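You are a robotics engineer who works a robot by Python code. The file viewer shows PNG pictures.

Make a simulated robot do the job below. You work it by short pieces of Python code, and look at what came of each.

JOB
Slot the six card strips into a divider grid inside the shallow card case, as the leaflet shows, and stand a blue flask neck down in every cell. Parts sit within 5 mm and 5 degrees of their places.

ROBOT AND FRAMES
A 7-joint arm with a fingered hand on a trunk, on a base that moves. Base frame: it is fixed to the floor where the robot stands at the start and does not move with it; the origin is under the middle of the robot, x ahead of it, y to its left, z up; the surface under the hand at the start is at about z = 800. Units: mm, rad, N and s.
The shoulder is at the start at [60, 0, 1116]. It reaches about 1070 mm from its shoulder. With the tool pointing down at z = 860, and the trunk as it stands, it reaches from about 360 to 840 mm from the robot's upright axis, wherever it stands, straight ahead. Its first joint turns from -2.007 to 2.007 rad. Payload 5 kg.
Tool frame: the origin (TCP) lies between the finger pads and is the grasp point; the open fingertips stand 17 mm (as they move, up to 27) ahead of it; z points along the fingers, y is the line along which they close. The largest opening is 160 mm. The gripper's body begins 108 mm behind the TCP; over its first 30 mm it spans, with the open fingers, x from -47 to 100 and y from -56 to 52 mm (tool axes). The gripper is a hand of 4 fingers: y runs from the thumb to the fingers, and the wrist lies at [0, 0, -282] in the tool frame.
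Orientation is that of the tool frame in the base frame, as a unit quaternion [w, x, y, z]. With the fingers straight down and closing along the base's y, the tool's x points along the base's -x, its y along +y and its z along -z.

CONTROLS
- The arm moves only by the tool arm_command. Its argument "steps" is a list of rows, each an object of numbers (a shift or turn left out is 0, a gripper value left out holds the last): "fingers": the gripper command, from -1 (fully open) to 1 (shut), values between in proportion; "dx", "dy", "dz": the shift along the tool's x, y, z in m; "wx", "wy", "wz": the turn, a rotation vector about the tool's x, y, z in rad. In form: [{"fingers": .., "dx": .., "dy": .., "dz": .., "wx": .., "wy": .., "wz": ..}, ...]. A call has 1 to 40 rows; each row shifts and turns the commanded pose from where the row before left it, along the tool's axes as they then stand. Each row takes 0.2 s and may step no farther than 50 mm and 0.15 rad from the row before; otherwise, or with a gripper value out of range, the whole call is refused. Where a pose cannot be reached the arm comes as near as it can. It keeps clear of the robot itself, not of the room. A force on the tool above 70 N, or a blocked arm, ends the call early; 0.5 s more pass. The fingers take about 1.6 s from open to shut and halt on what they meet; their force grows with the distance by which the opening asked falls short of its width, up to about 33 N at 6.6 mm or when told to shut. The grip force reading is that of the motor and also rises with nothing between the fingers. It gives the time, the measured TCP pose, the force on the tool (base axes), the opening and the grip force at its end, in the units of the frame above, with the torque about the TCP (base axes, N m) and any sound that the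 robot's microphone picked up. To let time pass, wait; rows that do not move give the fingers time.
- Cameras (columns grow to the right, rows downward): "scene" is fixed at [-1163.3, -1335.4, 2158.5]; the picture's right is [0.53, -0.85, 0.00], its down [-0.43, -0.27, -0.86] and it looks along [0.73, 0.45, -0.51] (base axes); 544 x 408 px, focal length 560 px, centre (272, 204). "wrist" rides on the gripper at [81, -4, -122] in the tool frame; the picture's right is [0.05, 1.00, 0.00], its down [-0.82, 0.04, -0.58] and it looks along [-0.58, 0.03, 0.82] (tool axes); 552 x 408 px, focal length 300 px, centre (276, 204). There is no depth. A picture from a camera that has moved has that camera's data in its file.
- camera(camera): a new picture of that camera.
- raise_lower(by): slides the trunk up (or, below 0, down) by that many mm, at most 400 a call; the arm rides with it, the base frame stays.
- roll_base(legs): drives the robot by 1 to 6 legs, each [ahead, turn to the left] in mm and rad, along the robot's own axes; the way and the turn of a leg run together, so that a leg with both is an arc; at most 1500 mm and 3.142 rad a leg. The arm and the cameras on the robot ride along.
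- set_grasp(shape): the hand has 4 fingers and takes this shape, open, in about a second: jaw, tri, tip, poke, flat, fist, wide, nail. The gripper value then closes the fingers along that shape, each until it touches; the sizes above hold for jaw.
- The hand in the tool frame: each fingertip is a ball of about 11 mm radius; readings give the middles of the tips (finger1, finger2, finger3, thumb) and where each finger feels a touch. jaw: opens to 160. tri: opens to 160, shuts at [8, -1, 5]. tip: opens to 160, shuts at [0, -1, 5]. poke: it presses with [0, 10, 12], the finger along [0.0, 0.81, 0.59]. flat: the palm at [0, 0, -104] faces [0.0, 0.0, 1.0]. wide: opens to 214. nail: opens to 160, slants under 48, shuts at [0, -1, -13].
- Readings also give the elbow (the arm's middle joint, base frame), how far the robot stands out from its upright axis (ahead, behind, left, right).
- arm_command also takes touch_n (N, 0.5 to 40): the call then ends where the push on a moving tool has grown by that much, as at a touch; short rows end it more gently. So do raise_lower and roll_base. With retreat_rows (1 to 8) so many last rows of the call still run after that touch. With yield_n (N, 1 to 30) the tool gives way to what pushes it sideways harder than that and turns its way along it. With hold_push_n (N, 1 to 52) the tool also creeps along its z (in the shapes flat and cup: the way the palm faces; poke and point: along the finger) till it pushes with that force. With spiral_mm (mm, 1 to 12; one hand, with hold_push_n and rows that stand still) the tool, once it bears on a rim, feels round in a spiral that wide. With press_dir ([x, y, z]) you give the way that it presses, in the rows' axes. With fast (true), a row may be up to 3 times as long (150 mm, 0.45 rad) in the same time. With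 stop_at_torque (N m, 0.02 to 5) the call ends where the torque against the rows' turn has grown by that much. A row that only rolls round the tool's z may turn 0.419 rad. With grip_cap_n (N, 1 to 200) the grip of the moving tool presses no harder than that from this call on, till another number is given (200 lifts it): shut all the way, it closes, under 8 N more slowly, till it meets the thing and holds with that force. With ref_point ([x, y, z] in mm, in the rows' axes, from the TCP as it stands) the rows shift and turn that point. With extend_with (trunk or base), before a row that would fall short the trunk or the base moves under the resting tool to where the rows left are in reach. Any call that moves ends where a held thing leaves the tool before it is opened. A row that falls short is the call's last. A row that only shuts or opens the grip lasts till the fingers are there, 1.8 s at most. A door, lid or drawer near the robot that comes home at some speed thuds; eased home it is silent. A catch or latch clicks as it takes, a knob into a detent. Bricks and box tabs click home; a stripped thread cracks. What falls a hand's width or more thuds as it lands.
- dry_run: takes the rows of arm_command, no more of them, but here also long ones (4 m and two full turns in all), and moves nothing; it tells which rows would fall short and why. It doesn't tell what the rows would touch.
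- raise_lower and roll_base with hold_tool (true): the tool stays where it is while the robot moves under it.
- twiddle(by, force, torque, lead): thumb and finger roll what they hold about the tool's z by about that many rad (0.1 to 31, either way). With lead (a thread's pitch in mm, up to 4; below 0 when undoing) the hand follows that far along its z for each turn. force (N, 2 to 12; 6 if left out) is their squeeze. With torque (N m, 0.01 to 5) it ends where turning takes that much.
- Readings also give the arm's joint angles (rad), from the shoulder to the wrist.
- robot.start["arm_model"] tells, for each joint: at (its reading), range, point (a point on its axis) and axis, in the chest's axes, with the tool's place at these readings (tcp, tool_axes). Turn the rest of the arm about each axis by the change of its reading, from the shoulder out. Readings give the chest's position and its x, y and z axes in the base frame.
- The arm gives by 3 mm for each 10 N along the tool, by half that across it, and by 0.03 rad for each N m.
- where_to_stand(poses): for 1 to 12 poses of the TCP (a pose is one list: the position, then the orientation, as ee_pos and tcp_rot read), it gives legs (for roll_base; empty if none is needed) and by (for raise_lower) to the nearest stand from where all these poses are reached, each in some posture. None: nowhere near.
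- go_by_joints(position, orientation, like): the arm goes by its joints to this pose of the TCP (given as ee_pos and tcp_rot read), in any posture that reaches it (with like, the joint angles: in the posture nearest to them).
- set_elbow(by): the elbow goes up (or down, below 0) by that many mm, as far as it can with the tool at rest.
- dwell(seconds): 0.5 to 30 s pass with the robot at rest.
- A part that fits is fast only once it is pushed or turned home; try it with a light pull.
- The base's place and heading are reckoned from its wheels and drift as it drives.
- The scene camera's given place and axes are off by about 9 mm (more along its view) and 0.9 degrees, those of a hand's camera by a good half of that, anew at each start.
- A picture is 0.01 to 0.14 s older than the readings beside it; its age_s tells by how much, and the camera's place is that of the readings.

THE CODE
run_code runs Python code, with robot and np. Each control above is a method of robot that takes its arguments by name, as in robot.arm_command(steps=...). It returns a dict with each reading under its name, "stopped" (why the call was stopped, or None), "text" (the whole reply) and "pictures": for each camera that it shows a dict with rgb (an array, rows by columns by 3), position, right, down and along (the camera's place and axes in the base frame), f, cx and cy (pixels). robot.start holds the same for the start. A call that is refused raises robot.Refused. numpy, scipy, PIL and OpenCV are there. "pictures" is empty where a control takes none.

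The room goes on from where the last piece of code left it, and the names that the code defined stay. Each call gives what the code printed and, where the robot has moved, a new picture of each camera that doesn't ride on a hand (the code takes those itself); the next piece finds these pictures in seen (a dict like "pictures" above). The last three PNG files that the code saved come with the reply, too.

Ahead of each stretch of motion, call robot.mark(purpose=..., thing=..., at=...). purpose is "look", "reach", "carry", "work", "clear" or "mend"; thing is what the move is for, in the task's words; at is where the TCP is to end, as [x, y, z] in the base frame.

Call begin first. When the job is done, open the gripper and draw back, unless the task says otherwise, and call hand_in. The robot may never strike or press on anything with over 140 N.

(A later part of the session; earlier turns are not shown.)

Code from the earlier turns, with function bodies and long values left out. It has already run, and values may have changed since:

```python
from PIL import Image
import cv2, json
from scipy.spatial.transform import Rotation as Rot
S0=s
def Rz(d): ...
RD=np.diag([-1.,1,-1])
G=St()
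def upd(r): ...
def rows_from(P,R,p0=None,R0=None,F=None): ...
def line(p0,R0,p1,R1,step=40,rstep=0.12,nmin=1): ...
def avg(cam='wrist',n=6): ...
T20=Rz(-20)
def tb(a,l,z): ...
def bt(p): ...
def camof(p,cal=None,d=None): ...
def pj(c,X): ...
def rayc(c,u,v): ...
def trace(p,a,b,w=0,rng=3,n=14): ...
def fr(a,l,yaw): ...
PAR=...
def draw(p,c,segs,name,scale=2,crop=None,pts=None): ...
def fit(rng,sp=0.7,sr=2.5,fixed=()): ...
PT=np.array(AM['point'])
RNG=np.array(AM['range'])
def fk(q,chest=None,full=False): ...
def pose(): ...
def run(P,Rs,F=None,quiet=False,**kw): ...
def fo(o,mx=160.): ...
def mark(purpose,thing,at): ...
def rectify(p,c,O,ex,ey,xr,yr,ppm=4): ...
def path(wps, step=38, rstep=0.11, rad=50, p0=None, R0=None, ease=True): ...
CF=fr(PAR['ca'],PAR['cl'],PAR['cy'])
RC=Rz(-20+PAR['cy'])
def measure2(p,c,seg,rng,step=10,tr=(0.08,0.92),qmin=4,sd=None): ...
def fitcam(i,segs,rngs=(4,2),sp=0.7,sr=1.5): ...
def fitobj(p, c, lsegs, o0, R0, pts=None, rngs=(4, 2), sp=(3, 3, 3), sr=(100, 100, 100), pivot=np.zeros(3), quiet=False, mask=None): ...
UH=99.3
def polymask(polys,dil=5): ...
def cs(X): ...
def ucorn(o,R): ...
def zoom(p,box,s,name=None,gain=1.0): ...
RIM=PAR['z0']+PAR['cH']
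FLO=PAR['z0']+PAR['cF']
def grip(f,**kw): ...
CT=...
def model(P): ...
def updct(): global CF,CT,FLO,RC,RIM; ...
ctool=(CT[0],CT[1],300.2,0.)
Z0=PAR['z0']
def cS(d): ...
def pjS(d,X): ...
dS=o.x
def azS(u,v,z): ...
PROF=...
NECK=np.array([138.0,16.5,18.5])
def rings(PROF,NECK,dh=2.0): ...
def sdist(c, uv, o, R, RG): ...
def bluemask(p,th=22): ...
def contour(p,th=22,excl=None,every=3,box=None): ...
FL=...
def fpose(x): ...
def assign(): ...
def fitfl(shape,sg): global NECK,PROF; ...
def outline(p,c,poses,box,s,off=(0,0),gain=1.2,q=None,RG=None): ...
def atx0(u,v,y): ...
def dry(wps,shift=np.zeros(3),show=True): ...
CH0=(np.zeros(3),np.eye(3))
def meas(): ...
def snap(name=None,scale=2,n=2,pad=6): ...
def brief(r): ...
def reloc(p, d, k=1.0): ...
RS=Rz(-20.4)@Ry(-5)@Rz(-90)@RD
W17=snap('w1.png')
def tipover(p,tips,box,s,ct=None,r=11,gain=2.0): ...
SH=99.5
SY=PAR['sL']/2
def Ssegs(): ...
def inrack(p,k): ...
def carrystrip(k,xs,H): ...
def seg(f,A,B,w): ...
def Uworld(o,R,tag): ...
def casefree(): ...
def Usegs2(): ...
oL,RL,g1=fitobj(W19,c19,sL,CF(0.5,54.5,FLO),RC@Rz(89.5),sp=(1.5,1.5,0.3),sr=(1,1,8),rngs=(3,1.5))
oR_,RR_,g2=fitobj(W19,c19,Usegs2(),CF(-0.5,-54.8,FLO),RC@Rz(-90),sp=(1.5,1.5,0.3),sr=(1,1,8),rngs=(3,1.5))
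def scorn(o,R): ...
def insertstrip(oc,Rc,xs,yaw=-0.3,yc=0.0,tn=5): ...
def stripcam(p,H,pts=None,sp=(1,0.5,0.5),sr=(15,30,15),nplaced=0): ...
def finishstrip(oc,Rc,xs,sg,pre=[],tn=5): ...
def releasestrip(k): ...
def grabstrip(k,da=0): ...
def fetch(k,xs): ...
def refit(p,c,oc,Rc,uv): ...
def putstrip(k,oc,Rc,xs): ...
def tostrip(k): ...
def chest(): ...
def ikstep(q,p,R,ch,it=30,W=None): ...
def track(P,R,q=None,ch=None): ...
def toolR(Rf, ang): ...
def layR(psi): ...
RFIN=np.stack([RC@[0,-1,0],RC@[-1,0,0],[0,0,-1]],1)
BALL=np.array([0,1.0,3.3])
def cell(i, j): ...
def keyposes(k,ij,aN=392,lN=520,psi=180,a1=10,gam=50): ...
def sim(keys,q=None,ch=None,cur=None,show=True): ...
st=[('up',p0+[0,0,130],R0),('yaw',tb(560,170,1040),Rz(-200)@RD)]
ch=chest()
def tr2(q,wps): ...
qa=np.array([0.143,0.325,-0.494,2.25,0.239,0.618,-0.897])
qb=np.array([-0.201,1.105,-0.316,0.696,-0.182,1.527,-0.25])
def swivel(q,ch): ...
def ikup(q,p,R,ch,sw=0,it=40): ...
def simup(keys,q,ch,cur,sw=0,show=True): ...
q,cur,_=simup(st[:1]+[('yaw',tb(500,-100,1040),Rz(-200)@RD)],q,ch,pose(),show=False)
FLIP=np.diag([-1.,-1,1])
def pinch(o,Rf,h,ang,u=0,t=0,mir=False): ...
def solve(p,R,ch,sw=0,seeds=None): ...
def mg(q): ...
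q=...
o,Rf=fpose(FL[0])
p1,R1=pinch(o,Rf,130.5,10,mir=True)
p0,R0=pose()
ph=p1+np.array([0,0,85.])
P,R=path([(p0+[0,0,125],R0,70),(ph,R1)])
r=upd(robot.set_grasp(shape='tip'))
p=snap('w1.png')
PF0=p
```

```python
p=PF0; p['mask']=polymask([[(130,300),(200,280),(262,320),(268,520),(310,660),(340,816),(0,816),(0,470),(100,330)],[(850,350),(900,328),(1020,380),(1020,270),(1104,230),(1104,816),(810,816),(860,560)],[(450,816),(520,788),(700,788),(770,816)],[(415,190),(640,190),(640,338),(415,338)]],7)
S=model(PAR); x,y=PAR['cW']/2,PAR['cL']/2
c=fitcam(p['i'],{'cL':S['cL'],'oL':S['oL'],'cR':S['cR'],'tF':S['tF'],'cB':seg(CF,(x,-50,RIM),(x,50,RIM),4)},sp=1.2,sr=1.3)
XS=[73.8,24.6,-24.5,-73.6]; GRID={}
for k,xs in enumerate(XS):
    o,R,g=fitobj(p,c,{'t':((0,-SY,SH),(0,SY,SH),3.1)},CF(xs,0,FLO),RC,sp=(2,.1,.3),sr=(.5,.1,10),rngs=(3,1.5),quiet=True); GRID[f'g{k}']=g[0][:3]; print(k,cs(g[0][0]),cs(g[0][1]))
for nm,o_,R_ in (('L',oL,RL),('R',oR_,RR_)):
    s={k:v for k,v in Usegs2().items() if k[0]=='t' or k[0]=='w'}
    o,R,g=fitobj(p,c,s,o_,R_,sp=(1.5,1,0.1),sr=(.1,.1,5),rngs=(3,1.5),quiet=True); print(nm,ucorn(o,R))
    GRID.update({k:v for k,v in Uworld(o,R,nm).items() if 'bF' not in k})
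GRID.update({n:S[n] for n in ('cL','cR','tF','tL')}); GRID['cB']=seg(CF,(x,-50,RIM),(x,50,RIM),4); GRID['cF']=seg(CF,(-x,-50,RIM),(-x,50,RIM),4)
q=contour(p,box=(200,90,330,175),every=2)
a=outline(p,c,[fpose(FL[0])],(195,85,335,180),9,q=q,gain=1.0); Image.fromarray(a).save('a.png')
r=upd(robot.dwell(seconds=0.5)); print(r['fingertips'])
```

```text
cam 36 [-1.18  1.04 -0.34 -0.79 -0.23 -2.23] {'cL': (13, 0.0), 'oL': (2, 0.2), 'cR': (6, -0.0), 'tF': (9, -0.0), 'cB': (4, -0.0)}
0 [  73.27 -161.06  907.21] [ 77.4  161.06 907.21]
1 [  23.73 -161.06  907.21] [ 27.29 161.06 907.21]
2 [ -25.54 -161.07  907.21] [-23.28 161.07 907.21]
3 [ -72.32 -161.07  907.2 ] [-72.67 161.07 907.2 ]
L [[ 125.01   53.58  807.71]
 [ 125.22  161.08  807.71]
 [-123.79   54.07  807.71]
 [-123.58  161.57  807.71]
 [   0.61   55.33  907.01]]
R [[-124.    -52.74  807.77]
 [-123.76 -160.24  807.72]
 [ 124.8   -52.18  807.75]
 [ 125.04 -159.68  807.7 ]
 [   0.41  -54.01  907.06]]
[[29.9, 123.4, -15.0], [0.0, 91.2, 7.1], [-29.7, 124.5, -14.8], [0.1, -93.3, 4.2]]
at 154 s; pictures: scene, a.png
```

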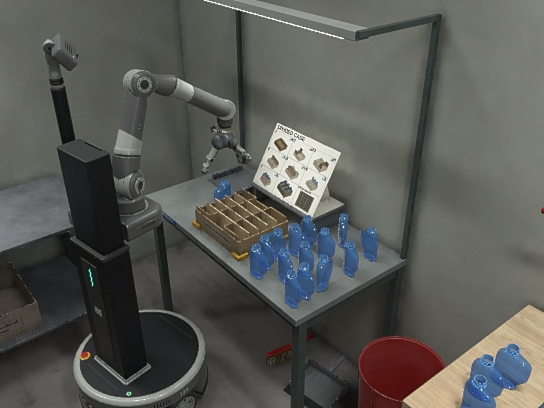

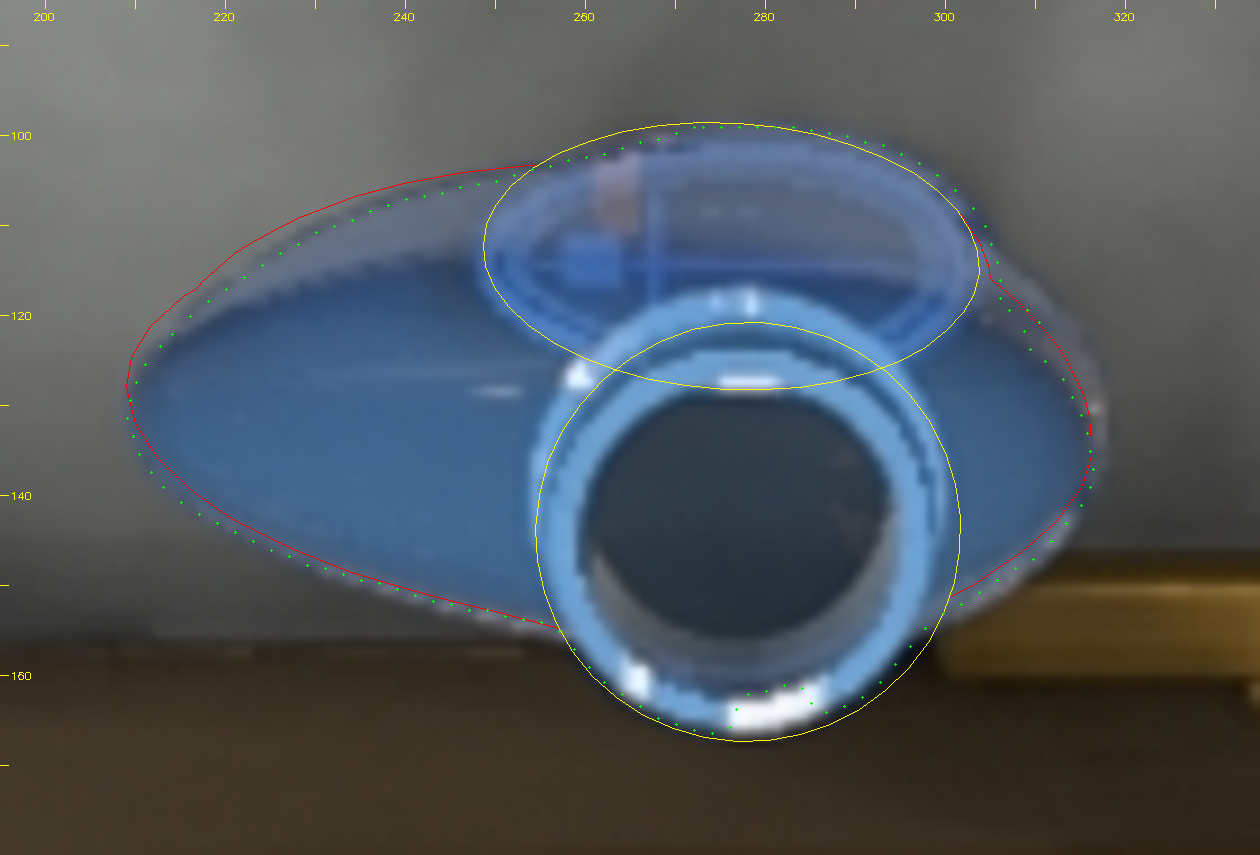

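```python
PROF[0]-=0.6; PROF[1]+=0.5; PROF[2]=[16.3,16.2,16.3,17,17.6,18,18,17.9,17.5,17,16.6]; NECK[:]=[138.9,15.8,17.6]
FL[0]=np.array([620.0,269.5,177.5])
_hs,_uc,_a,_b=rings(PROF,NECK,2)
def sdf_flask(X,o,R):
    Y=(X-o)@R; h=np.clip(Y[:,2],0,NECK[0]); best=np.full(len(X),1e9)
    for dh in (-16,-8,0,8,16):
        hh=np.clip(h+dh,0,NECK[0]); uc,a,b=[np.interp(hh,_hs,v) for v in (_uc,_a,_b)]
        u=Y[:,0]-uc; t=Y[:,1]; k0=np.hypot(u/a,t/b)+1e-9; k1=np.hypot(u/a**2,t/b**2)+1e-9; d=k0*(k0-1)/k1
        dz=np.abs(Y[:,2]-hh); best=np.minimum(best,np.where(d>0,np.hypot(d,dz),np.where(dz>0,dz,d)))
    return best
def sdf_box(Y,lo,hi):
    d=np.maximum(np.array(lo)-Y,Y-np.array(hi)); return np.linalg.norm(np.maximum(d,0),axis=1)+np.minimum(d.max(1),0)
STAND={k:fpose(FL[k]) for k in FL}; PLACED={}
def env(X,skip=(),extra=None):
    Y=X@T20; out={'table':sdf_box(Y,(372.5,-527,Z0-40),(956,612,Z0)),'case':sdf_box(Y,(426,-112,Z0),(686,220,907)),'shelf':sdf_box(Y,(743,-184,Z0),(940,243,898)),'rack':sdf_box(Y,(700,288,Z0),(930,555,840)),
      'wall':975-Y[:,0],'postR':sdf_box(Y,(925,-545,0),(975,-495,2000)),'postL':sdf_box(Y,(925,575,0),(975,625,2000)),'legL':sdf_box(Y,(375,560,0),(425,612,Z0-20)),'legR':sdf_box(Y,(375,-527,0),(425,-475,Z0-20))}
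    Z=(Y-[757,0,908])@np.array([[0.495,0,0.869],[0,1,0],[-0.869,0,0.495]]).T; out['leaflet']=sdf_box(Z,(0,-184,-10),(310,243,0))
    for k,(o,R) in list(STAND.items())+list(PLACED.items())+list((extra or {}).items()):
        if k not in skip and np.min(np.linalg.norm(X-(o+R[:,2]*70),axis=1))<200: out[k]=sdf_flask(X,o,R)
    return {k:v for k,v in out.items() if k not in skip}
def chain(pts,n=4):
    o=[]
    for (a,ra),(b,rb) in zip(pts[:-1],pts[1:]): o+=[np.r_[np.array(a)+(np.array(b)-np.array(a))*t,ra+(rb-ra)*t] for t in np.linspace(0,1,n)]
    return o
def handsph(op):
    y=op/2+11; I=lambda v: np.interp(y,[10,51,91],v)
    d={'f2':chain([((0,y+2.3,4.3),11),((0,I([29.5,64,90]),I([-14,-20,-22])),13),((0,I([48.5,69.5,76]),I([-49,-57,-58])),14),((0,28,-102),15)]),
       'th':chain([((0,-y+0.3,2.3),11),((0,I([-23,-56,-87]),I([-17,-19.5,-19])),14),((0,I([-51,-71,-72]),I([-48,-59,-56])),17),((0,-25,-108),20)])}
    for n,x in (('f1',30),('f3',-30)): d[n]=chain([((x,126.3,-16.7),11),((x,108,-40),13),((x,78,-66),14),((x,28,-102),15)])
    g=lambda *a: np.stack(np.meshgrid(*a),-1).reshape(-1,len(a))
    d['body']=g([-40,0,40],[-46,0,42],[-114,-157],[10]); d['cam']=g([70,92],[-18,10],[-116,-130],[8]); d['wrist']=g([0],[0],[-190,-220,-250,-282],[48])
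    return {k:np.array(v,float) for k,v in d.items()}
_th=np.linspace(0,2*np.pi,13)[:-1]
FPTS=np.vstack([np.stack([_uc[i]+_a[i]*np.cos(_th),_b[i]*np.sin(_th),_hs[i]+0*_th],1) for i in (0,10,22,36,50,56,62,len(_hs)-1)])
def clear(P,R,ops,held=None,skip=(),extra=None,Q=None,ch=None,heldskip=(),top=4):
    res={}
    for i,(p,Rm) in enumerate(zip(P,R)):
        H=handsph(ops[i] if np.ndim(ops) else ops); parts={k:(p+v[:,:3]@Rm.T,v[:,3]) for k,v in H.items()}
        if held is not None: parts['flask']=(p+(held[0]+FPTS@held[1].T)@Rm.T,np.zeros(len(FPTS)))
        if Q is not None:
            pts=fk(Q[i],ch or chest(),True)[2]; parts['arm']=(np.array([pts[5]+(pts[3]-pts[5])*t for t in np.linspace(0,1,8)]),np.full(8,55.))
        X=np.vstack([v[0] for v in parts.values()]); rr=np.concatenate([v[1] for v in parts.values()]); lab=np.concatenate([[k]*len(v[1]) for k,v in parts.items()])
        for ob,d in env(X,skip,extra).items():
            d=d-rr
            for k in parts:
                if k=='flask' and ob in heldskip: continue
                m=d[lab==k].min()
                if m<res.get((k,ob),(1e9,))[0]: res[k,ob]=(round(float(m),1),i)
    return sorted([(v[0],k[0],k[1],v[1]) for k,v in res.items()],key=lambda x:x[0])[:top]
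def regripR(Rf,gam=50,rh=3,rt=4):
    # hand at the base; a few degrees of lean lift the two spread fingers
    R=toolR(Rf,180-gam); return Rot.from_rotvec(Rf[:,2]*np.radians(rh)).as_matrix()@Rot.from_rotvec(Rf[:,1]*np.radians(rt)).as_matrix()@R
def basepinch(o,Rf,gam=50,rh=3,rt=4,h=13,t=1.0):
    R=regripR(Rf,gam,rh,rt); return o+Rf@[0,t,h]-R@BALL,R
RL_=layR(140); oL_=tb(385,548,Z0+18)-RL_[:,2]*130.5
for gam,rh,rt in ((50,0,0),(50,3,4),(52,3,5),(50,-3,-4)):
    a=basepinch(oL_,RL_,gam,rh,rt); b=basepinch(cell(0,0),RFIN,gam,rh,rt)
    print(gam,rh,rt,clear([a[0]],[a[1]],80,skip=(0,)),clear([b[0]],[b[1]],76,skip=(0,),extra={'nb':(cell(0,1),RFIN)}))
a=pinch(oL_,RL_,130.5,10,mir=True); print(clear([a[0]],[a[1]],55,skip=(0,)))
a=pinch(*fpose(FL[0]),130.5,10,mir=True); print(clear([a[0]],[a[1]],55))
```

```text
50 0 0 [(4.0, 'f1', 'table', 0), (7.2, 'f2', 'table', 0), (8.8, 'th', 'table', 0), (42.6, 'f3', 'table', 0)] [(5.1, 'f3', 'case', 0), (6.2, 'f2', 'nb', 0), (9.0, 'f3', 'nb', 0), (11.8, 'f1', 'nb', 0)]
50 3 4 [(6.1, 'th', 'table', 0), (10.0, 'f2', 'table', 0), (10.5, 'f1', 'table', 0), (41.7, 'cam', 'table', 0)] [(9.2, 'f2', 'nb', 0), (12.7, 'th', 'case', 0), (13.8, 'f3', 'case', 0), (15.8, 'f3', 'nb', 0)]
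52 3 5 [(6.1, 'th', 'table', 0), (9.9, 'f2', 'table', 0), (11.7, 'f1', 'table', 0), (46.7, 'cam', 'table', 0)] [(9.5, 'f2', 'nb', 0), (11.9, 'th', 'case', 0), (14.8, 'f3', 'case', 0), (15.5, 'f3', 'nb', 0)]
50 -3 -4 [(-2.6, 'f1', 'table', 0), (4.5, 'f2', 'table', 0), (11.5, 'th', 'table', 0), (36.1, 'f3', 'table', 0)] [(-3.6, 'f3', 'case', 0), (2.0, 'f3', 'nb', 0), (3.0, 'f1', 'nb', 0), (3.2, 'f2', 'nb', 0)]
[(6.8, 'f2', 'table', 0), (11.6, 'th', 'table', 0), (25.4, 'f1', 'table', 0), (26.8, 'f2', 'legL', 0)]
[(6.3, 'th', 0, 0), (8.9, 'f2', 0, 0), (20.6, 'f3', 'leaflet', 0), (39.6, 'f3', 'shelf', 0)]
at 154 s; pictures: none, as the robot has not moved
```

```python
def visest(p,c,k=0.5):
    e=c[0]-c[1]@CT[1].T@CT[0]; dv=e-pose()[0]; return dv
print('vision - estimate',bt(visest(p,c)))
o,Rf=fpose(FL[0]); p1,R1=pinch(o,Rf,130.5,10,mir=True)
P,R=path([(p1+[0,0,25],R1,0),(p1,R1)],step=16)
F=list(np.linspace(G.f,fo(54),5)[1:])+[fo(54)]*(len(P)-4)
r=run(P,R,F); print(r['fingertips']); p=snap('w1.png')
```

```text
vision - estimate [-1.88  1.24 -0.55]
t 155.8 tb [619.57 269.84 935.6 ] err [ 0.6   0.87 -1.8 ] [-1.56  3.32 -3.92] F [-0.17 -0.7  -0.1 ] M [-0.04, 0.04, 0.01] open 67.3 grip 0.1 stop 
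    {'joint angles': [-0.321, 0.438, -0.585, 1.969, 0.269, 1.028, -0.63]}
[[29.9, 123.4, -15.0], [-0.3, 38.9, 6.9], [-29.7, 124.5, -14.8], [0.3, -50.7, 3.6]]
at 156 s; pictures: scene, w1.png
```

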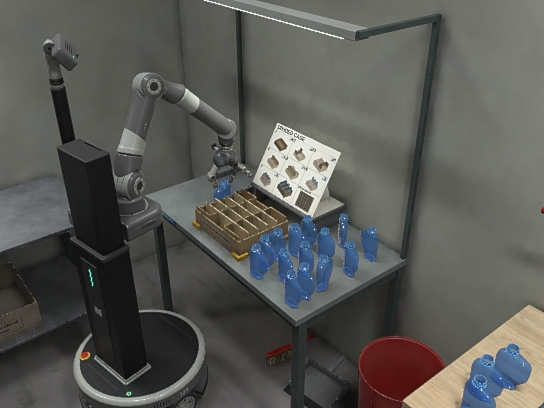

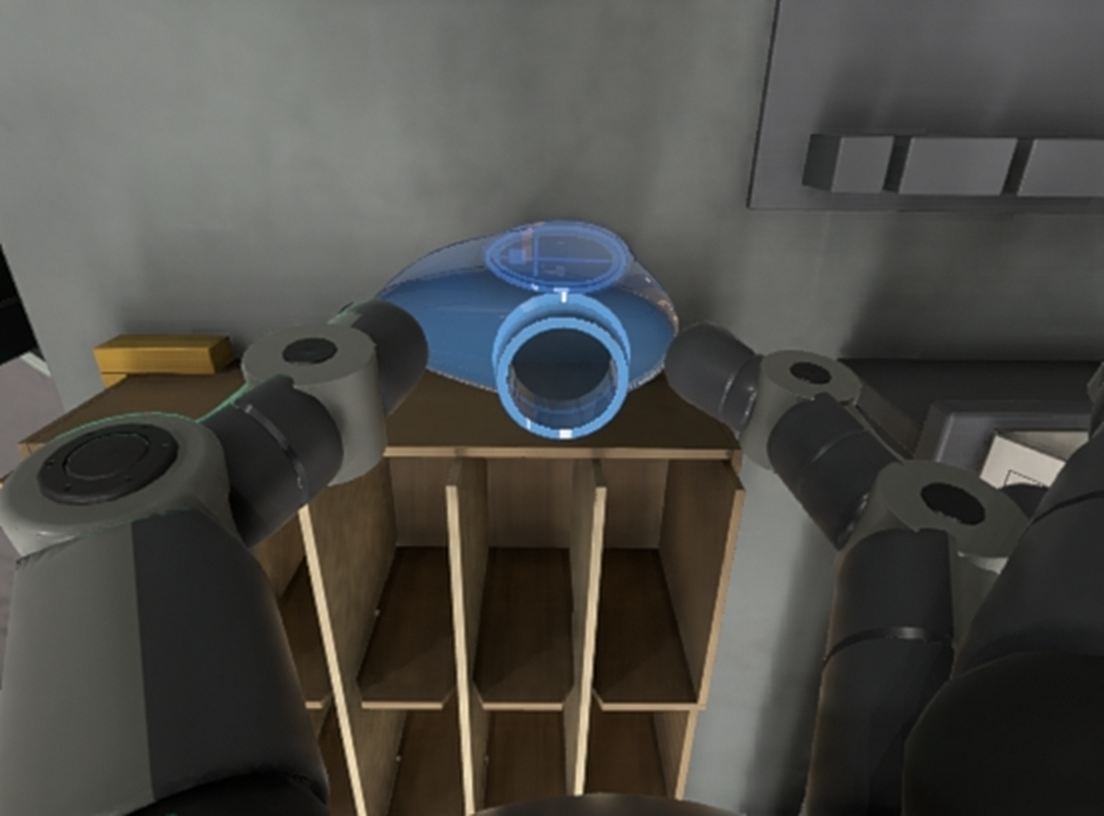

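```python
def findneck(p,c,g,zt=None,rng=9):
    zt=Z0+NECK[0] if zt is None else zt; ppm=3; W=26+rng
    im=rectify(p,c,np.array([g[0],g[1],zt]),np.array([1.,0,0]),np.array([0,1.,0]),(-W,W),(-W,W),ppm).astype(np.float32)
    I=np.minimum(im[...,2],230)+0.5*np.minimum(im[...,1],190)
    xs=(np.arange(int(40*ppm))+0.5)/ppm-20; rr=np.hypot(*np.meshgrid(xs,xs)); K=np.exp(-((rr-14.4)/1.0)**2); K=K/K.sum(); K2=np.exp(-((rr-11.6)/0.9)**2); K3=np.exp(-((rr-16.8)/0.7)**2); K=K-0.65*K2/K2.sum()-0.35*K3/K3.sum()
    M=cv2.matchTemplate(I,K.astype(np.float32),cv2.TM_CCORR); n=M.shape[0]; ax=(np.arange(n)-(n-1)/2)/ppm; M[np.hypot(*np.meshgrid(ax,ax))>rng]=-1e9
    j,i=np.unravel_index(M.argmax(),M.shape); return np.array([g[0]+ax[i],g[1]-ax[j],zt]),float(M.max())
def fingermask(p):
    tp=np.array(p['tips']); op=(tp[1,1]-tp[3,1])-22; m=np.zeros((408,552),np.uint8)
    for k in ('f2','th','f1','f3'):
        H=handsph(op if k in('f1','f3') else 2*((tp[1,1] if k=='f2' else -tp[3,1]-2)-11))[k]
        H=np.vstack([H[:-1]+(H[1:]-H[:-1])*t for t in (0,.33,.66)])
        for s_ in H:
            z=(s_[:3]-CT[0])@CT[1][:,2]
            if z>12:
                q=pj(ctool,s_[:3])
                if abs(q).max()<3000: cv2.circle(m,(int(q[0]),int(q[1])),int((s_[3]+1)*300/z*np.sqrt(1+((q-[276,204])**2).sum()/9e4*0.7)+3),1,-1)
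    m[388:,220:390]=1; return m
p['mask']=fingermask(p)|cv2.dilate((bluemask(p)>15).astype(np.uint8),np.ones((9,9),np.uint8))
c=fitcam(p['i'],GRID,sp=1.2,sr=1.3); n,s_=findneck(p,c,o); print(bt(n),s_,'in tool',CT[0]+CT[1]@c[1].T@(n-c[0]))
r=upd(robot.arm_command(steps=[{'fingers':fo(43)}])); print(r['fingertips'],r['opening'],r['time'])
r=grip(1.0,grip_cap_n=14); brief(r); print(r['fingertips']); p=snap('w1.png'); PG=p
```

```text
cam 37 [-0.04  0.5   0.6   0.39  0.42 -0.76] {'g0': (8, 0.0), 'g1': (6, -0.0), 'Lt0': (3, -0.1), 'Lt1': (3, 0.1), 'Lwt2': (5, -0.0), 'cL': (10, 0.0), 'tF': (4, -0.1)}
[619.8  269.07 942.55] 148.72418212890625 in tool [-0.47  2.4  -6.21]
[[29.8, 124.4, -13.4], [-0.2, 31.1, 6.5], [-29.7, 123.3, -13.5], [-0.2, -33.9, 4.5]] 42.0 157.1
t 158.6 tb [619.57 269.84 936.  ] err [ 0.6   0.87 -1.8 ] [-1.56  3.32 -3.92] F [-0.76 -1.13  0.4 ] M [0.03, -0.02, 0.01] open 25.9 grip 14.4 stop 
    {'mean force': [0.14, 0.02, 0.14], 'touch': [None, [-1.8, 16.2, 7.7], None, [-3.2, -17.8, 5.5]], 'joint angles': [-0.321, 0.436, -0.586, 1.969, 0.267, 1.026, -0.63]}
[[30.0, 105.4, -0.5], [-0.2, 23.1, 6.5], [-30.8, 112.5, -3.7], [0.1, -26.1, 3.8]]
at 159 s; pictures: scene, w1.png
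```

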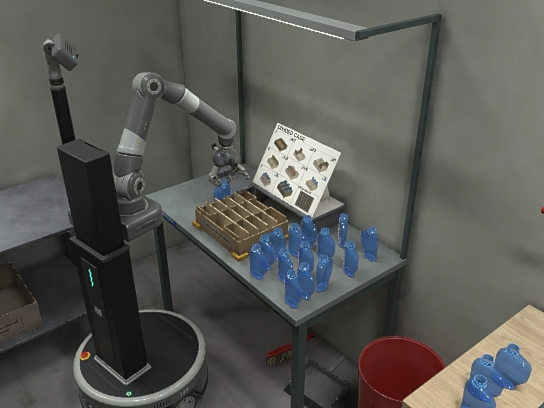

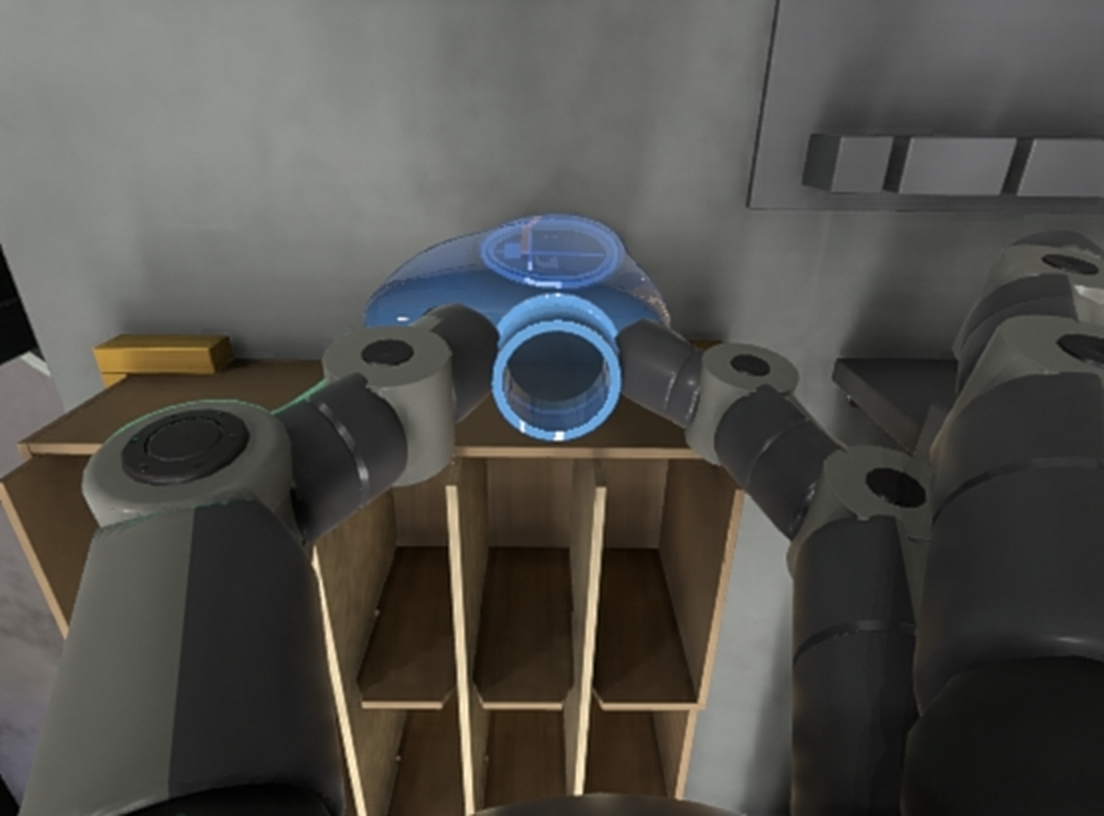

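```python
def inhand(o,Rf):
    e,Re=pose(); return Re.T@(o-e),Re.T@Rf
def plan(wps,ops,held=None,show=True,step=38,rstep=0.11,**kw):
    P,R=path(wps,step,rstep); Q,E=track(P,R); t=robot.dry_run(steps=rows_from(P,R)[:40])['text']
    ops=np.interp(np.linspace(0,1,len(P)),np.linspace(0,1,len(ops)),ops) if np.ndim(ops) else ops
    cl=clear(P,R,ops,held,Q=Q,**kw); ok=t.startswith('every') and len(P)<=40
    if show: print(len(P),'rows;',t.split('fingertips at')[0].strip(),'| q',Q[-1],'margin',round(float(min((Q-RNG[:,0]).min(),(RNG[:,1]-Q).min())),2),cl)
    return P,R,ok,cl
UP_=np.array([0,0,1.])
H1=inhand(*STAND.pop(0)); p0,R0=pose()
p2,R2=pinch(oL_,RL_,130.5,10,mir=True)
P,R,ok,cl=plan([(p0+UP_*60+tb(0,10,0),R0,40),(p2+UP_*150,R2)],26,H1,heldskip=('table',))
if ok and cl[0][0]>8:
    mark('carry','blue flask 1',p2); r=run(P,R); print(r['fingertips']); p=snap('w1.png')
```

```text
19 rows; every row is in reach | q [-1.75  0.9  -0.55  1.88 -1.19  1.71  0.45] margin 0.2 [(28.9, 'f3', 'leaflet', 0), (35.2, 'flask', 'case', 0), (50.3, 'flask', 'rack', 0), (55.0, 'f1', 'leaflet', 0)]
t 163.0 tb [380.12 547.97 971.2 ] err [-1.75 -1.35 -1.02] [ 2.42  4.5  -1.11] F [-0.92  0.2  -0.5 ] M [0.04, 0.01, 0.0] open 25.8 grip 14.4 stop 
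    {'touch': [None, [-1.6, 15.5, 5.4], None, [-2.0, -15.7, 4.4]], 'joint angles': [-1.714, 0.876, -0.494, 1.887, -1.232, 1.735, 0.463]}
[[30.7, 101.9, 1.7], [-0.2, 23.1, 6.5], [-29.6, 93.8, 4.0], [-0.4, -25.5, 3.6]]
at 163 s; pictures: scene, w1.png
```

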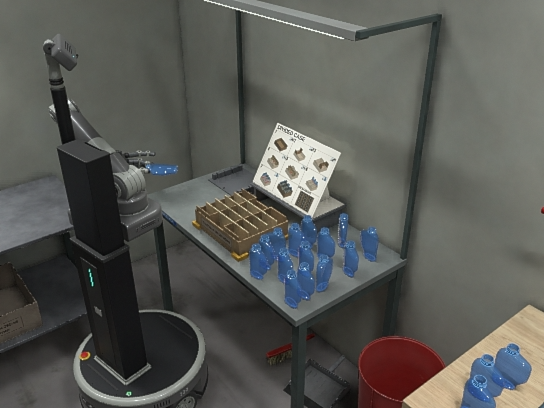

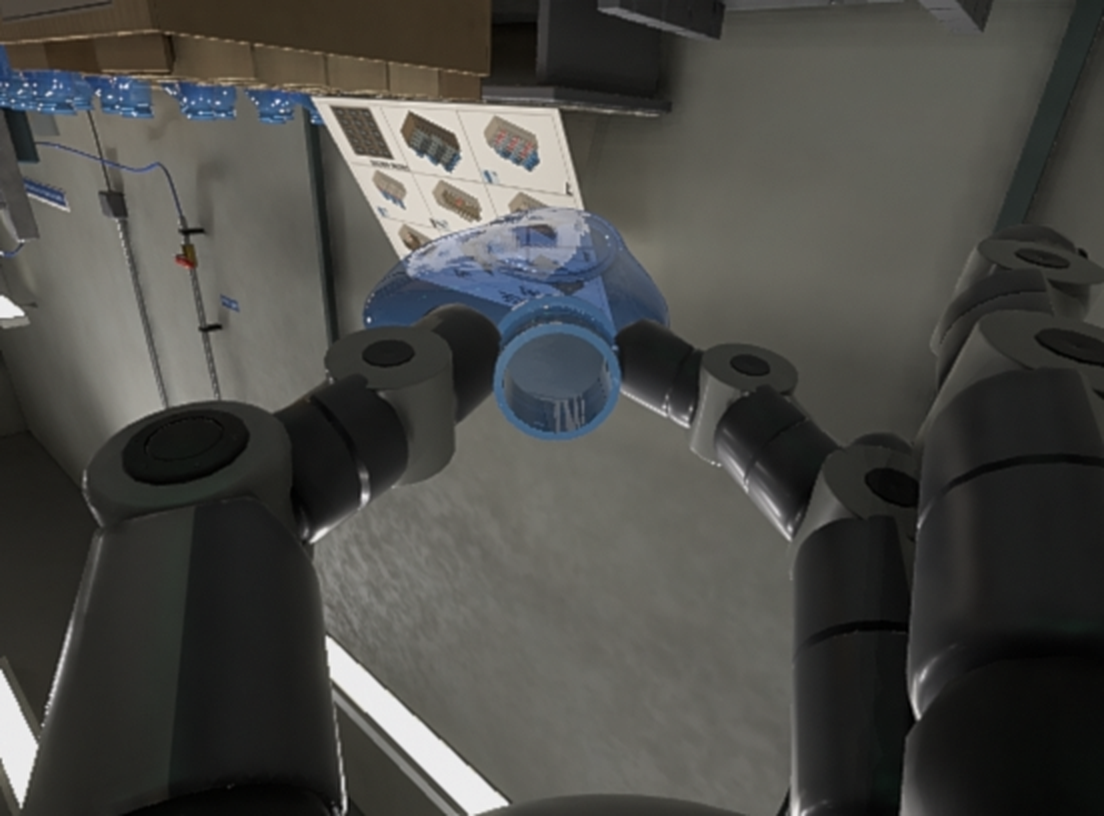

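```python
G.idle=None
def handsph(op,idle=None):
    y=op/2+11; I=lambda v,y=y: np.interp(y,[10,51,91,124],v); idle=G.idle if idle is None else idle
    fing=lambda x,y: chain([((x,y+2.3,I([4.3,4.3,4.5,-16.7],y) if y<91 else np.interp(y,[91,102,112,124],[4.5,0,-5.4,-16.7])),11),((x,I([29.5,64,90,108],y),I([-14,-20,-22,-40],y)),13),((x,I([48.5,69.5,76,78],y),I([-49,-57,-58,-66],y)),14),((x,28,-102),15)])
    d={'f2':fing(0,y),'th':chain([((0,-y+0.3,2.3),11),((0,I([-23,-56,-87,-87]),I([-17,-19.5,-19,-19])),14),((0,I([-51,-71,-72,-72]),I([-48,-59,-56,-56])),17),((0,-25,-108),20)])}
    for n,x in (('f1',30),('f3',-30)): d[n]=sum([fing(x,v) for v in (idle or (124,))],[])
    g=lambda *a: np.stack(np.meshgrid(*a),-1).reshape(-1,len(a))
    d['body']=g([-40,0,40],[-46,0,42],[-114,-157],[10]); d['cam']=g([70,92],[-18,10],[-116,-130],[8]); d['wrist']=g([0],[0],[-190,-220,-250,-282],[48])
    return {k:np.array(v,float) for k,v in d.items()}
G.idle=(88,100,124)
NA=(384,568); RL_=layR(140); oL_=tb(*NA,Z0+18)-RL_[:,2]*130.5
p2,R2=pinch(oL_,RL_,130.5,11,mir=True)
P,R,ok,cl=plan([(p2+UP_*60,R2,30),(p2+UP_*9,R2)],30,H1,heldskip=('table',),step=30); print(clear([p2],[R2],30),clear([p2],[R2],60))
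r=run(P,R); print(r['fingertips'])
P,R=line(*pose(),p2-UP_*3,R2,3); r=run(P,R,touch_n=2.5); print(r['fingertips'],bt(p2)); p=snap('w1.png')
```

```text
6 rows; every row is in reach | q [-1.62  1.19 -0.38  1.67 -1.14  1.65  0.6 ] margin 0.25 [(15.8, 'f2', 'table', 5), (16.3, 'f1', 'table', 5), (16.9, 'th', 'table', 5), (23.8, 'f1', 'legL', 5)]
[(6.8, 'f2', 'table', 0), (8.3, 'th', 'table', 0), (16.3, 'f1', 'table', 0), (20.4, 'f1', 'legL', 0)] [(6.8, 'f2', 'table', 0), (13.3, 'th', 'table', 0), (16.3, 'f1', 'table', 0), (20.4, 'f1', 'legL', 0)]
t 164.6 tb [381.26 567.46 830.9 ] err [ 0.38 -1.85 -0.38] [-5.32 -5.32 -0.43] F [-0.56 -0.52 -0.8 ] M [0.05, 0.04, -0.03] open 25.8 grip 14.1 stop 
    {'touch': [None, [-1.9, 14.6, 5.5], None, [-2.7, -16.4, 3.5]], 'joint angles': [-1.62, 1.194, -0.38, 1.67, -1.141, 1.656, 0.602]}
[[30.7, 101.9, 1.7], [-0.2, 23.1, 6.5], [-29.6, 93.8, 4.0], [-0.4, -25.5, 3.6]]
t 165.7 tb [382.62 569.56 819.9 ] err [1.74 0.24 0.62] [ 2.2   5.07 -1.76] F [-0.21 -0.29  0.  ] M [-0.01, -0.01, 0.01] open 25.8 grip 14.5 stop 
    {'touch': [None, [-1.8, 16.5, 7.3], None, [-2.3, -16.9, 5.9]], 'joint angles': [-1.611, 1.213, -0.37, 1.655, -1.134, 1.646, 0.613]}
[[30.7, 101.9, 1.7], [-0.2, 23.1, 6.5], [-29.6, 93.8, 4.0], [-0.4, -25.5, 3.6]] [380.88 569.32 822.28]
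at 166 s; pictures: scene, w1.png
```

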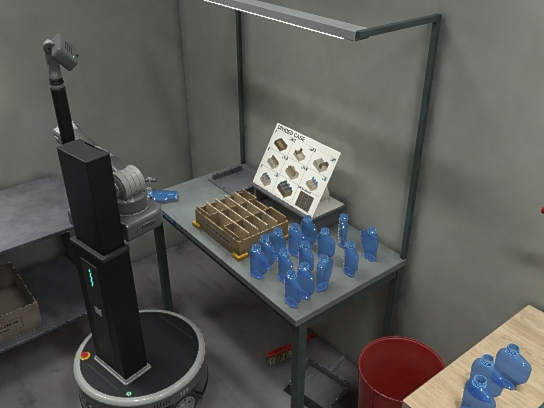

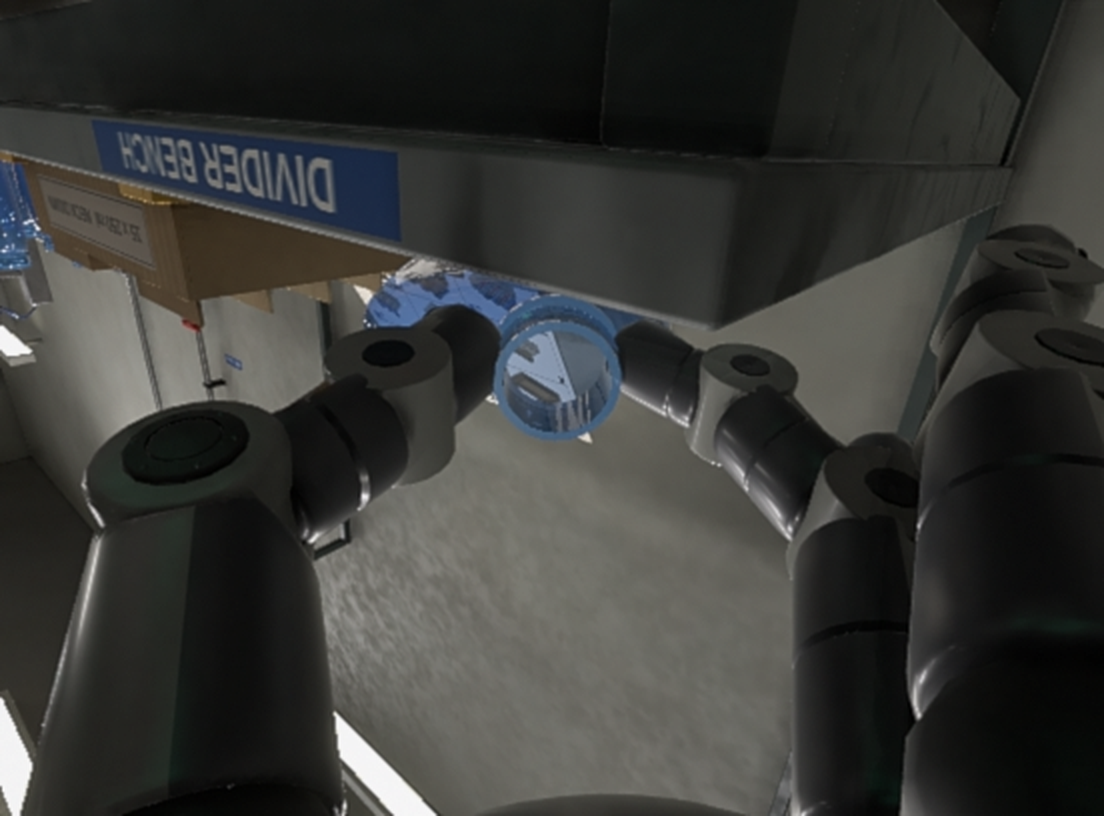

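```python
PL=p; c=camof(p)
def ata(c,u,v,a):
    o,d=rayc(c,u,v); o,d=bt(o),bt(d); return o+d*(a-o[0])/d[0]
def atl(c,u,v,l):
    o,d=rayc(c,u,v); o,d=bt(o),bt(d); return o+d*(l-o[1])/d[1]
e1=trace(p,(200,201),(700,324),0,3,8); print([ata(c,*e[0],372.6-0.005*560*0).round(1).tolist() for e in e1])
e2=trace(p,(730,322),(930,236),0,3,4); print([atl(c,*e[0],611.8).round(1).tolist() for e in e2])
S=model(PAR); f=fr(PAR['ta'],0,PAR['ty']); print(bt(f(0,560,0)),bt(f(0,PAR['tl'],0)),bt(f(100,PAR['tl'],0)),bt(c[0]))
x,y=PAR['cW']/2+2,PAR['cL']/2+2
draw(p,c,[S['tF'],S['tL'],seg(CF,(-x,y,Z0),(-x,y,RIM),0),seg(CF,(-x,y,RIM),(x,y,RIM),0),seg(CF,(-x,-y,RIM),(-x,y,RIM),0)],'d0.png')
SB=dict(S0); SB['rgb']=avg('scene',6); zoom(SB,(135,170,200,220),14,'b.png',1.2)
```

```text
[[372.6, 426.2, 799.8], [372.6, 471.3, 797.9], [372.6, 505.8, 797.9], [372.6, 533.9, 798.0], [372.6, 556.9, 799.2], [372.6, 577.0, 798.0], [372.6, 593.8, 798.0], [372.6, 608.4, 798.0]]
[[396.6, 611.8, 802.2], [434.7, 611.8, 802.1], [492.1, 611.8, 801.6], [592.2, 611.8, 801.3]]
[375.8  559.99   0.  ] [376.1  611.74   0.  ] [476.1  611.16   0.  ] [272.3  658.71 768.12]
at 166 s; pictures: d0.png, b.png
```

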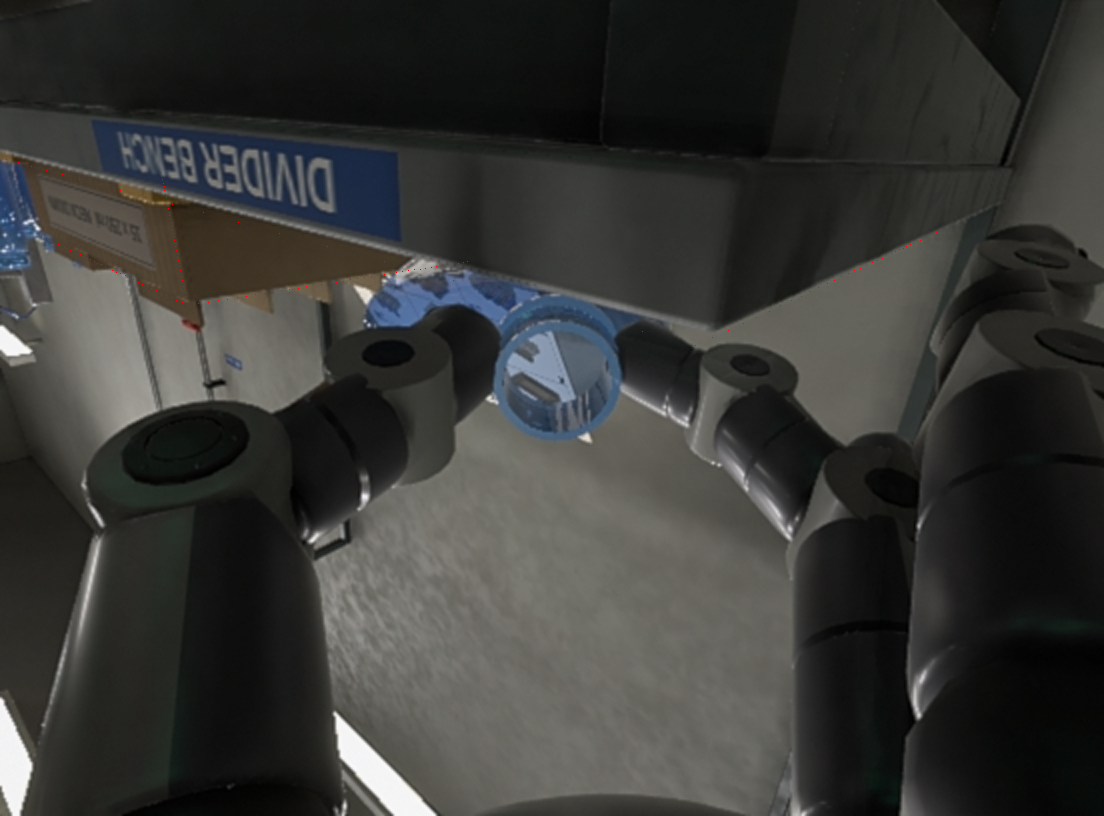

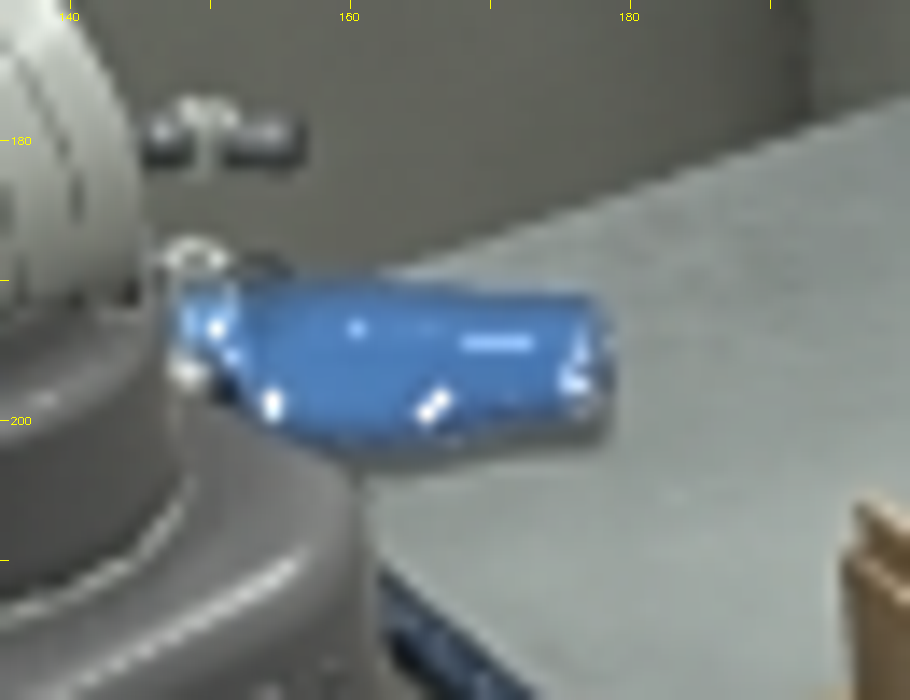

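```python
old=dict(PAR); oldCF=CF(0,0,0); oldRC=RC.copy(); oldCT=CT; dz=800.3-PAR['z0']
PAR['z0']+=dz; PAR['sZ']+=dz
G.cal[:3]+=CT[1].T@np.array([0,0,-dz])
for rng in (2.5,): de,sd=fit(rng,sp=0.7,sr=1.3,fixed=('s1t','s2t','s3t','z0'))
print({k:round(float(PAR[k]-old[k]),2) for k in PAR if abs(PAR[k]-old[k])>0.15},G.cal)
updct(); ctool=(CT[0],CT[1],300.2,0.); print(CT[0],oldCT[0])
Z0=PAR['z0']; UTOP=FLO+UH; sh=CF(0,0,0)-oldCF+np.array([0,0,dz])
GRID={k:(v[0]+sh,v[1]+sh,v[2]) for k,v in GRID.items()}; S=model(PAR); GRID['tF']=S['tF']; GRID['tL']=S['tL']; dS[2]+=dz
for k in list(STAND): STAND[k]=fpose(FL[k])
c=camof(PL); x,y=PAR['cW']/2+2,PAR['cL']/2+2; PL['mask']=fingermask(PL)
for n,sg in dict(v=seg(CF,(-x,y,Z0+25),(-x,y,RIM),0),L=seg(CF,(-x,y,RIM),(x,y,RIM),0),F=seg(CF,(-x,-y,RIM),(-x,y,RIM),0),tF=S['tF'],tL=S['tL']).items():
    m=measure2(PL,c,sg,4); print(n,[round(float((pj(c,sg[0]+t*(sg[1]-sg[0]))-q)@nr),1) for t,q,nr,_ in m][:12])
tp=np.array(PG['tips'])
Image.fromarray(np.hstack([tipover(W17,[(30,23.8,6),(0,25.3,6),(-30,23.8,6),(0,-20.7,4)],(200,85,380,265),4),tipover(PG,tp[[1,3]]+[0,2.3,0],(190,110,370,290),4,gain=1.5)])).save('a.png')
```

```text
{'z0': -3.35, 'cL': 0.18, 'u1a': -0.17, 'uL': 0.2, 'tl': 0.2, 's2l': 0.24, 's3a': -0.16, 's3l': 0.2, 'sZ': -3.36, 'sH': 0.25} [-1.23  3.33  0.78 -7.83  1.59 -4.48  0.    0.  ]
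[  78.43   -4.43 -124.02] [  78.33   -4.23 -127.13]
v [2.8, 2.8, 2.6, 2.6]
L [0.3, 0.2, 0.2, 0.2, 0.2, 0.2, 0.2, 0.1, 0.1, -0.3, 2.9, 1.8]
F [1.8, -0.1, -3.3, 0.6]
tF [1.0, 1.0, 1.1, 1.1, 3.8, 3.9, 3.9, 1.4, 1.5, 1.6, 1.6, 1.7]
tL [0.8, 0.5, 0.5, 0.7, 0.9, 0.9, 0.5, 0.3]
at 166 s; pictures: a.png
```

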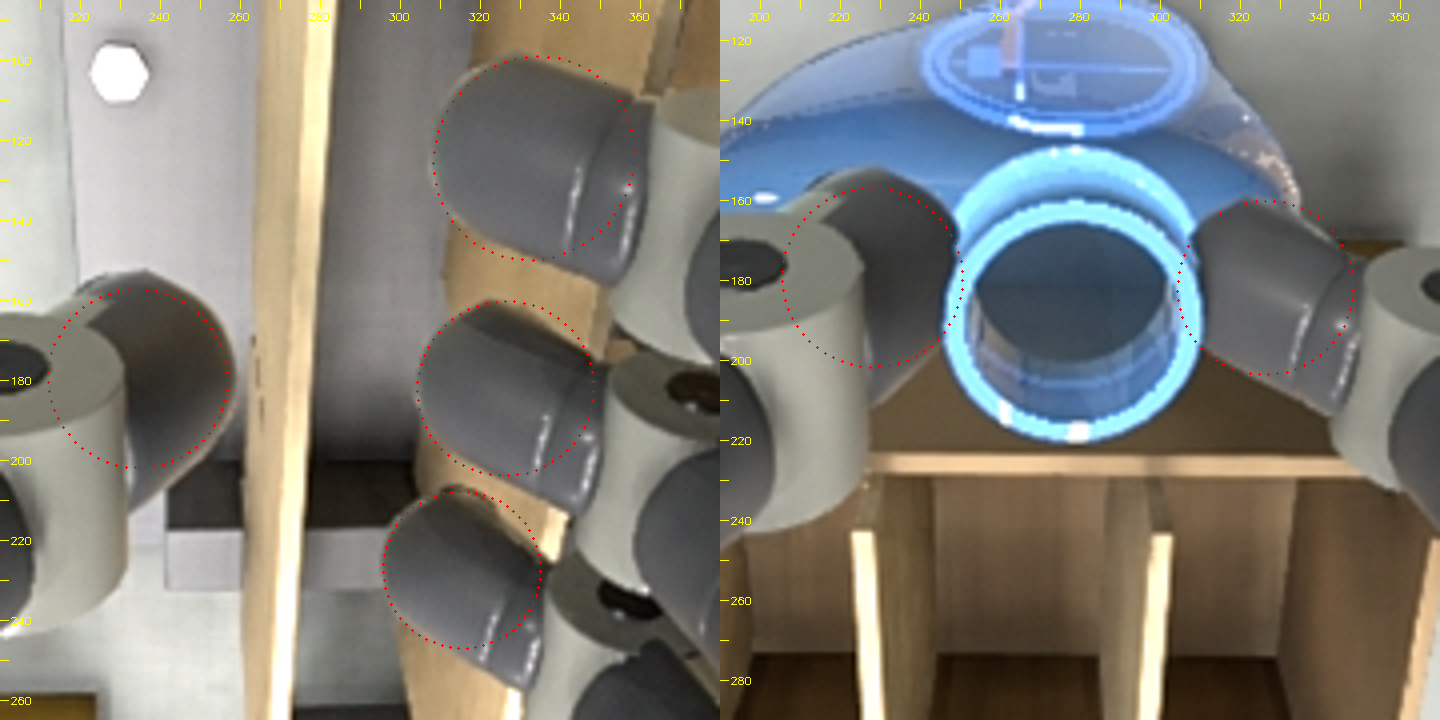

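```python
BALL=np.array([0,0.8,5.2]); _h0=handsph
def handsph(op,idle=None):
    d=_h0(op,idle)
    for k in ('f1','f2','f3','th'): d[k][:,2]+=1.7
    return d
def env(X,skip=(),extra=None):
    Y=X@T20; out={'table':sdf_box(Y,(372+max(0,Y[:,1].mean())*0.005,-527,Z0-40),(956,612,Z0)),'case':sdf_box(Y,(426,-112,Z0),(686,220,904)),'shelf':sdf_box(Y,(743,-184,Z0),(940,243,895)),'rack':sdf_box(Y,(700,288,Z0),(930,555,837)),
      'wall':975-Y[:,0],'postR':sdf_box(Y,(925,-545,0),(975,-495,2000)),'postL':sdf_box(Y,(925,575,0),(975,625,2000)),'legL':sdf_box(Y,(385,555,0),(430,605,Z0-20)),'legR':sdf_box(Y,(382,-520,0),(430,-470,Z0-20))}
    Z=(Y-[757,0,905])@np.array([[0.495,0,0.869],[0,1,0],[-0.869,0,0.495]]).T; out['leaflet']=sdf_box(Z,(0,-184,-10),(310,243,0))
    for k,(o,R) in list(STAND.items())+list(PLACED.items())+list((extra or {}).items()):
        if k not in skip and np.min(np.linalg.norm(X-(o+R[:,2]*70),axis=1))<200: out[k]=sdf_flask(X,o,R)
    return {k:v for k,v in out.items() if k not in skip}
HL=17.6
def lying(): 
    e,Re=pose(); b=e+Re@BALL; b[2]=Z0+HL; return b-RL_[:,2]*130.5,RL_
LY=lying(); print(bt(LY[0]))
p0,R0=pose(); mark('clear','blue flask 1',p0-R0[:,2]*20+UP_*50); r=grip(fo(58)); brief(r); print(r['fingertips'])
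p3,R3=basepinch(*LY); ph=p3+UP_*62-R3[:,2]*15
def turn(Ra,Rb,sign,fr_):
    v=Rot.from_matrix(Rb@Ra.T).as_rotvec(); a=np.linalg.norm(v); ax=v/a
    if np.sign(ax[2])!=sign: ax=-ax; a=2*np.pi-a
    return Rot.from_rotvec(ax*a*fr_).as_matrix()@Ra
G.idle=(100,124)
pa=p0-R0[:,2]*22+UP_*75
P,R,ok,cl=plan([(p0-R0[:,2]*22+UP_*14,R0,15),(pa,turn(R0,R3,-1,0.08),30),((pa+ph)/2+UP_*25,turn(R0,R3,-1,0.54),0),(ph,R3)],[58,90,90],extra={'ly':LY},rstep=0.135)
```

```text
[485.96 482.86 817.9 ]
t 167.3 tb [382.55 569.75 819.9 ] err [1.74 0.24 0.62] [ 2.2   5.07 -1.76] F [ 0.2  -0.25 -0.3 ] M [0.02, -0.02, -0.02] open 57.1 grip 0.1 stop 
    {'mean force': [0.08, -0.02, -0.01], 'joint angles': [-1.611, 1.211, -0.37, 1.655, -1.134, 1.644, 0.613]}
[[29.7, 123.6, -13.8], [0.8, 39.4, 6.8], [-30.4, 125.2, -14.9], [0.1, -40.8, 3.9]]
25 rows; every row is in reach | q [-1.01  1.22 -1.28  1.82  0.35  2.47  0.73] margin 0.28 [(16.6, 'th', 'ly', 0), (17.0, 'f2', 'ly', 0), (19.2, 'f2', 'table', 0), (29.7, 'th', 'table', 0)]
at 167 s; pictures: scene
```

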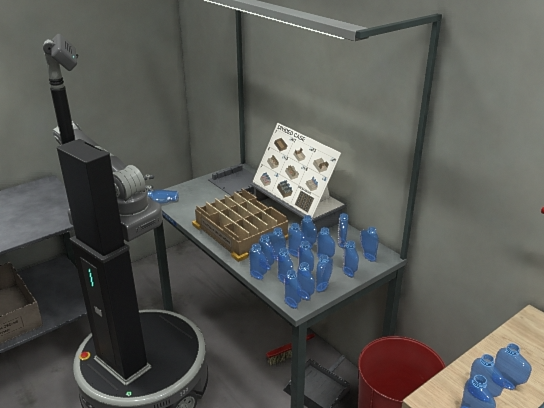

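```python
mark('reach','blue flask 1',p3)
F=list(np.interp(np.arange(len(P)),[1,8],[G.f,fo(92)]))
r=run(P,R,F); print(r['fingertips'],r['elbow']); p=snap('w1.png'); PH=p
c=camof(p); Image.fromarray(outline(p,c,[LY],(176,0,376,150),6,gain=1.0)).save('a.png')
```

```text
t 172.7 tb [488.15 485.74 897.1 ] err [0.65 0.89 0.84] [ 1.32 -1.55 -0.56] F [-0.15 -0.48 -0.8 ] M [0.02, 0.02, 0.01] open 92.2 grip 0.1 stop 
    {'joint angles': [-1.011, 1.218, -1.279, 1.826, 0.349, 2.471, 0.726]}
[[29.4, 124.9, -14.6], [0.5, 55.5, 6.9], [-30.4, 125.2, -14.9], [0.1, -58.1, 4.4]] [462.8, 404.1, 1236.7]
at 173 s; pictures: scene, w1.png, a.png
```

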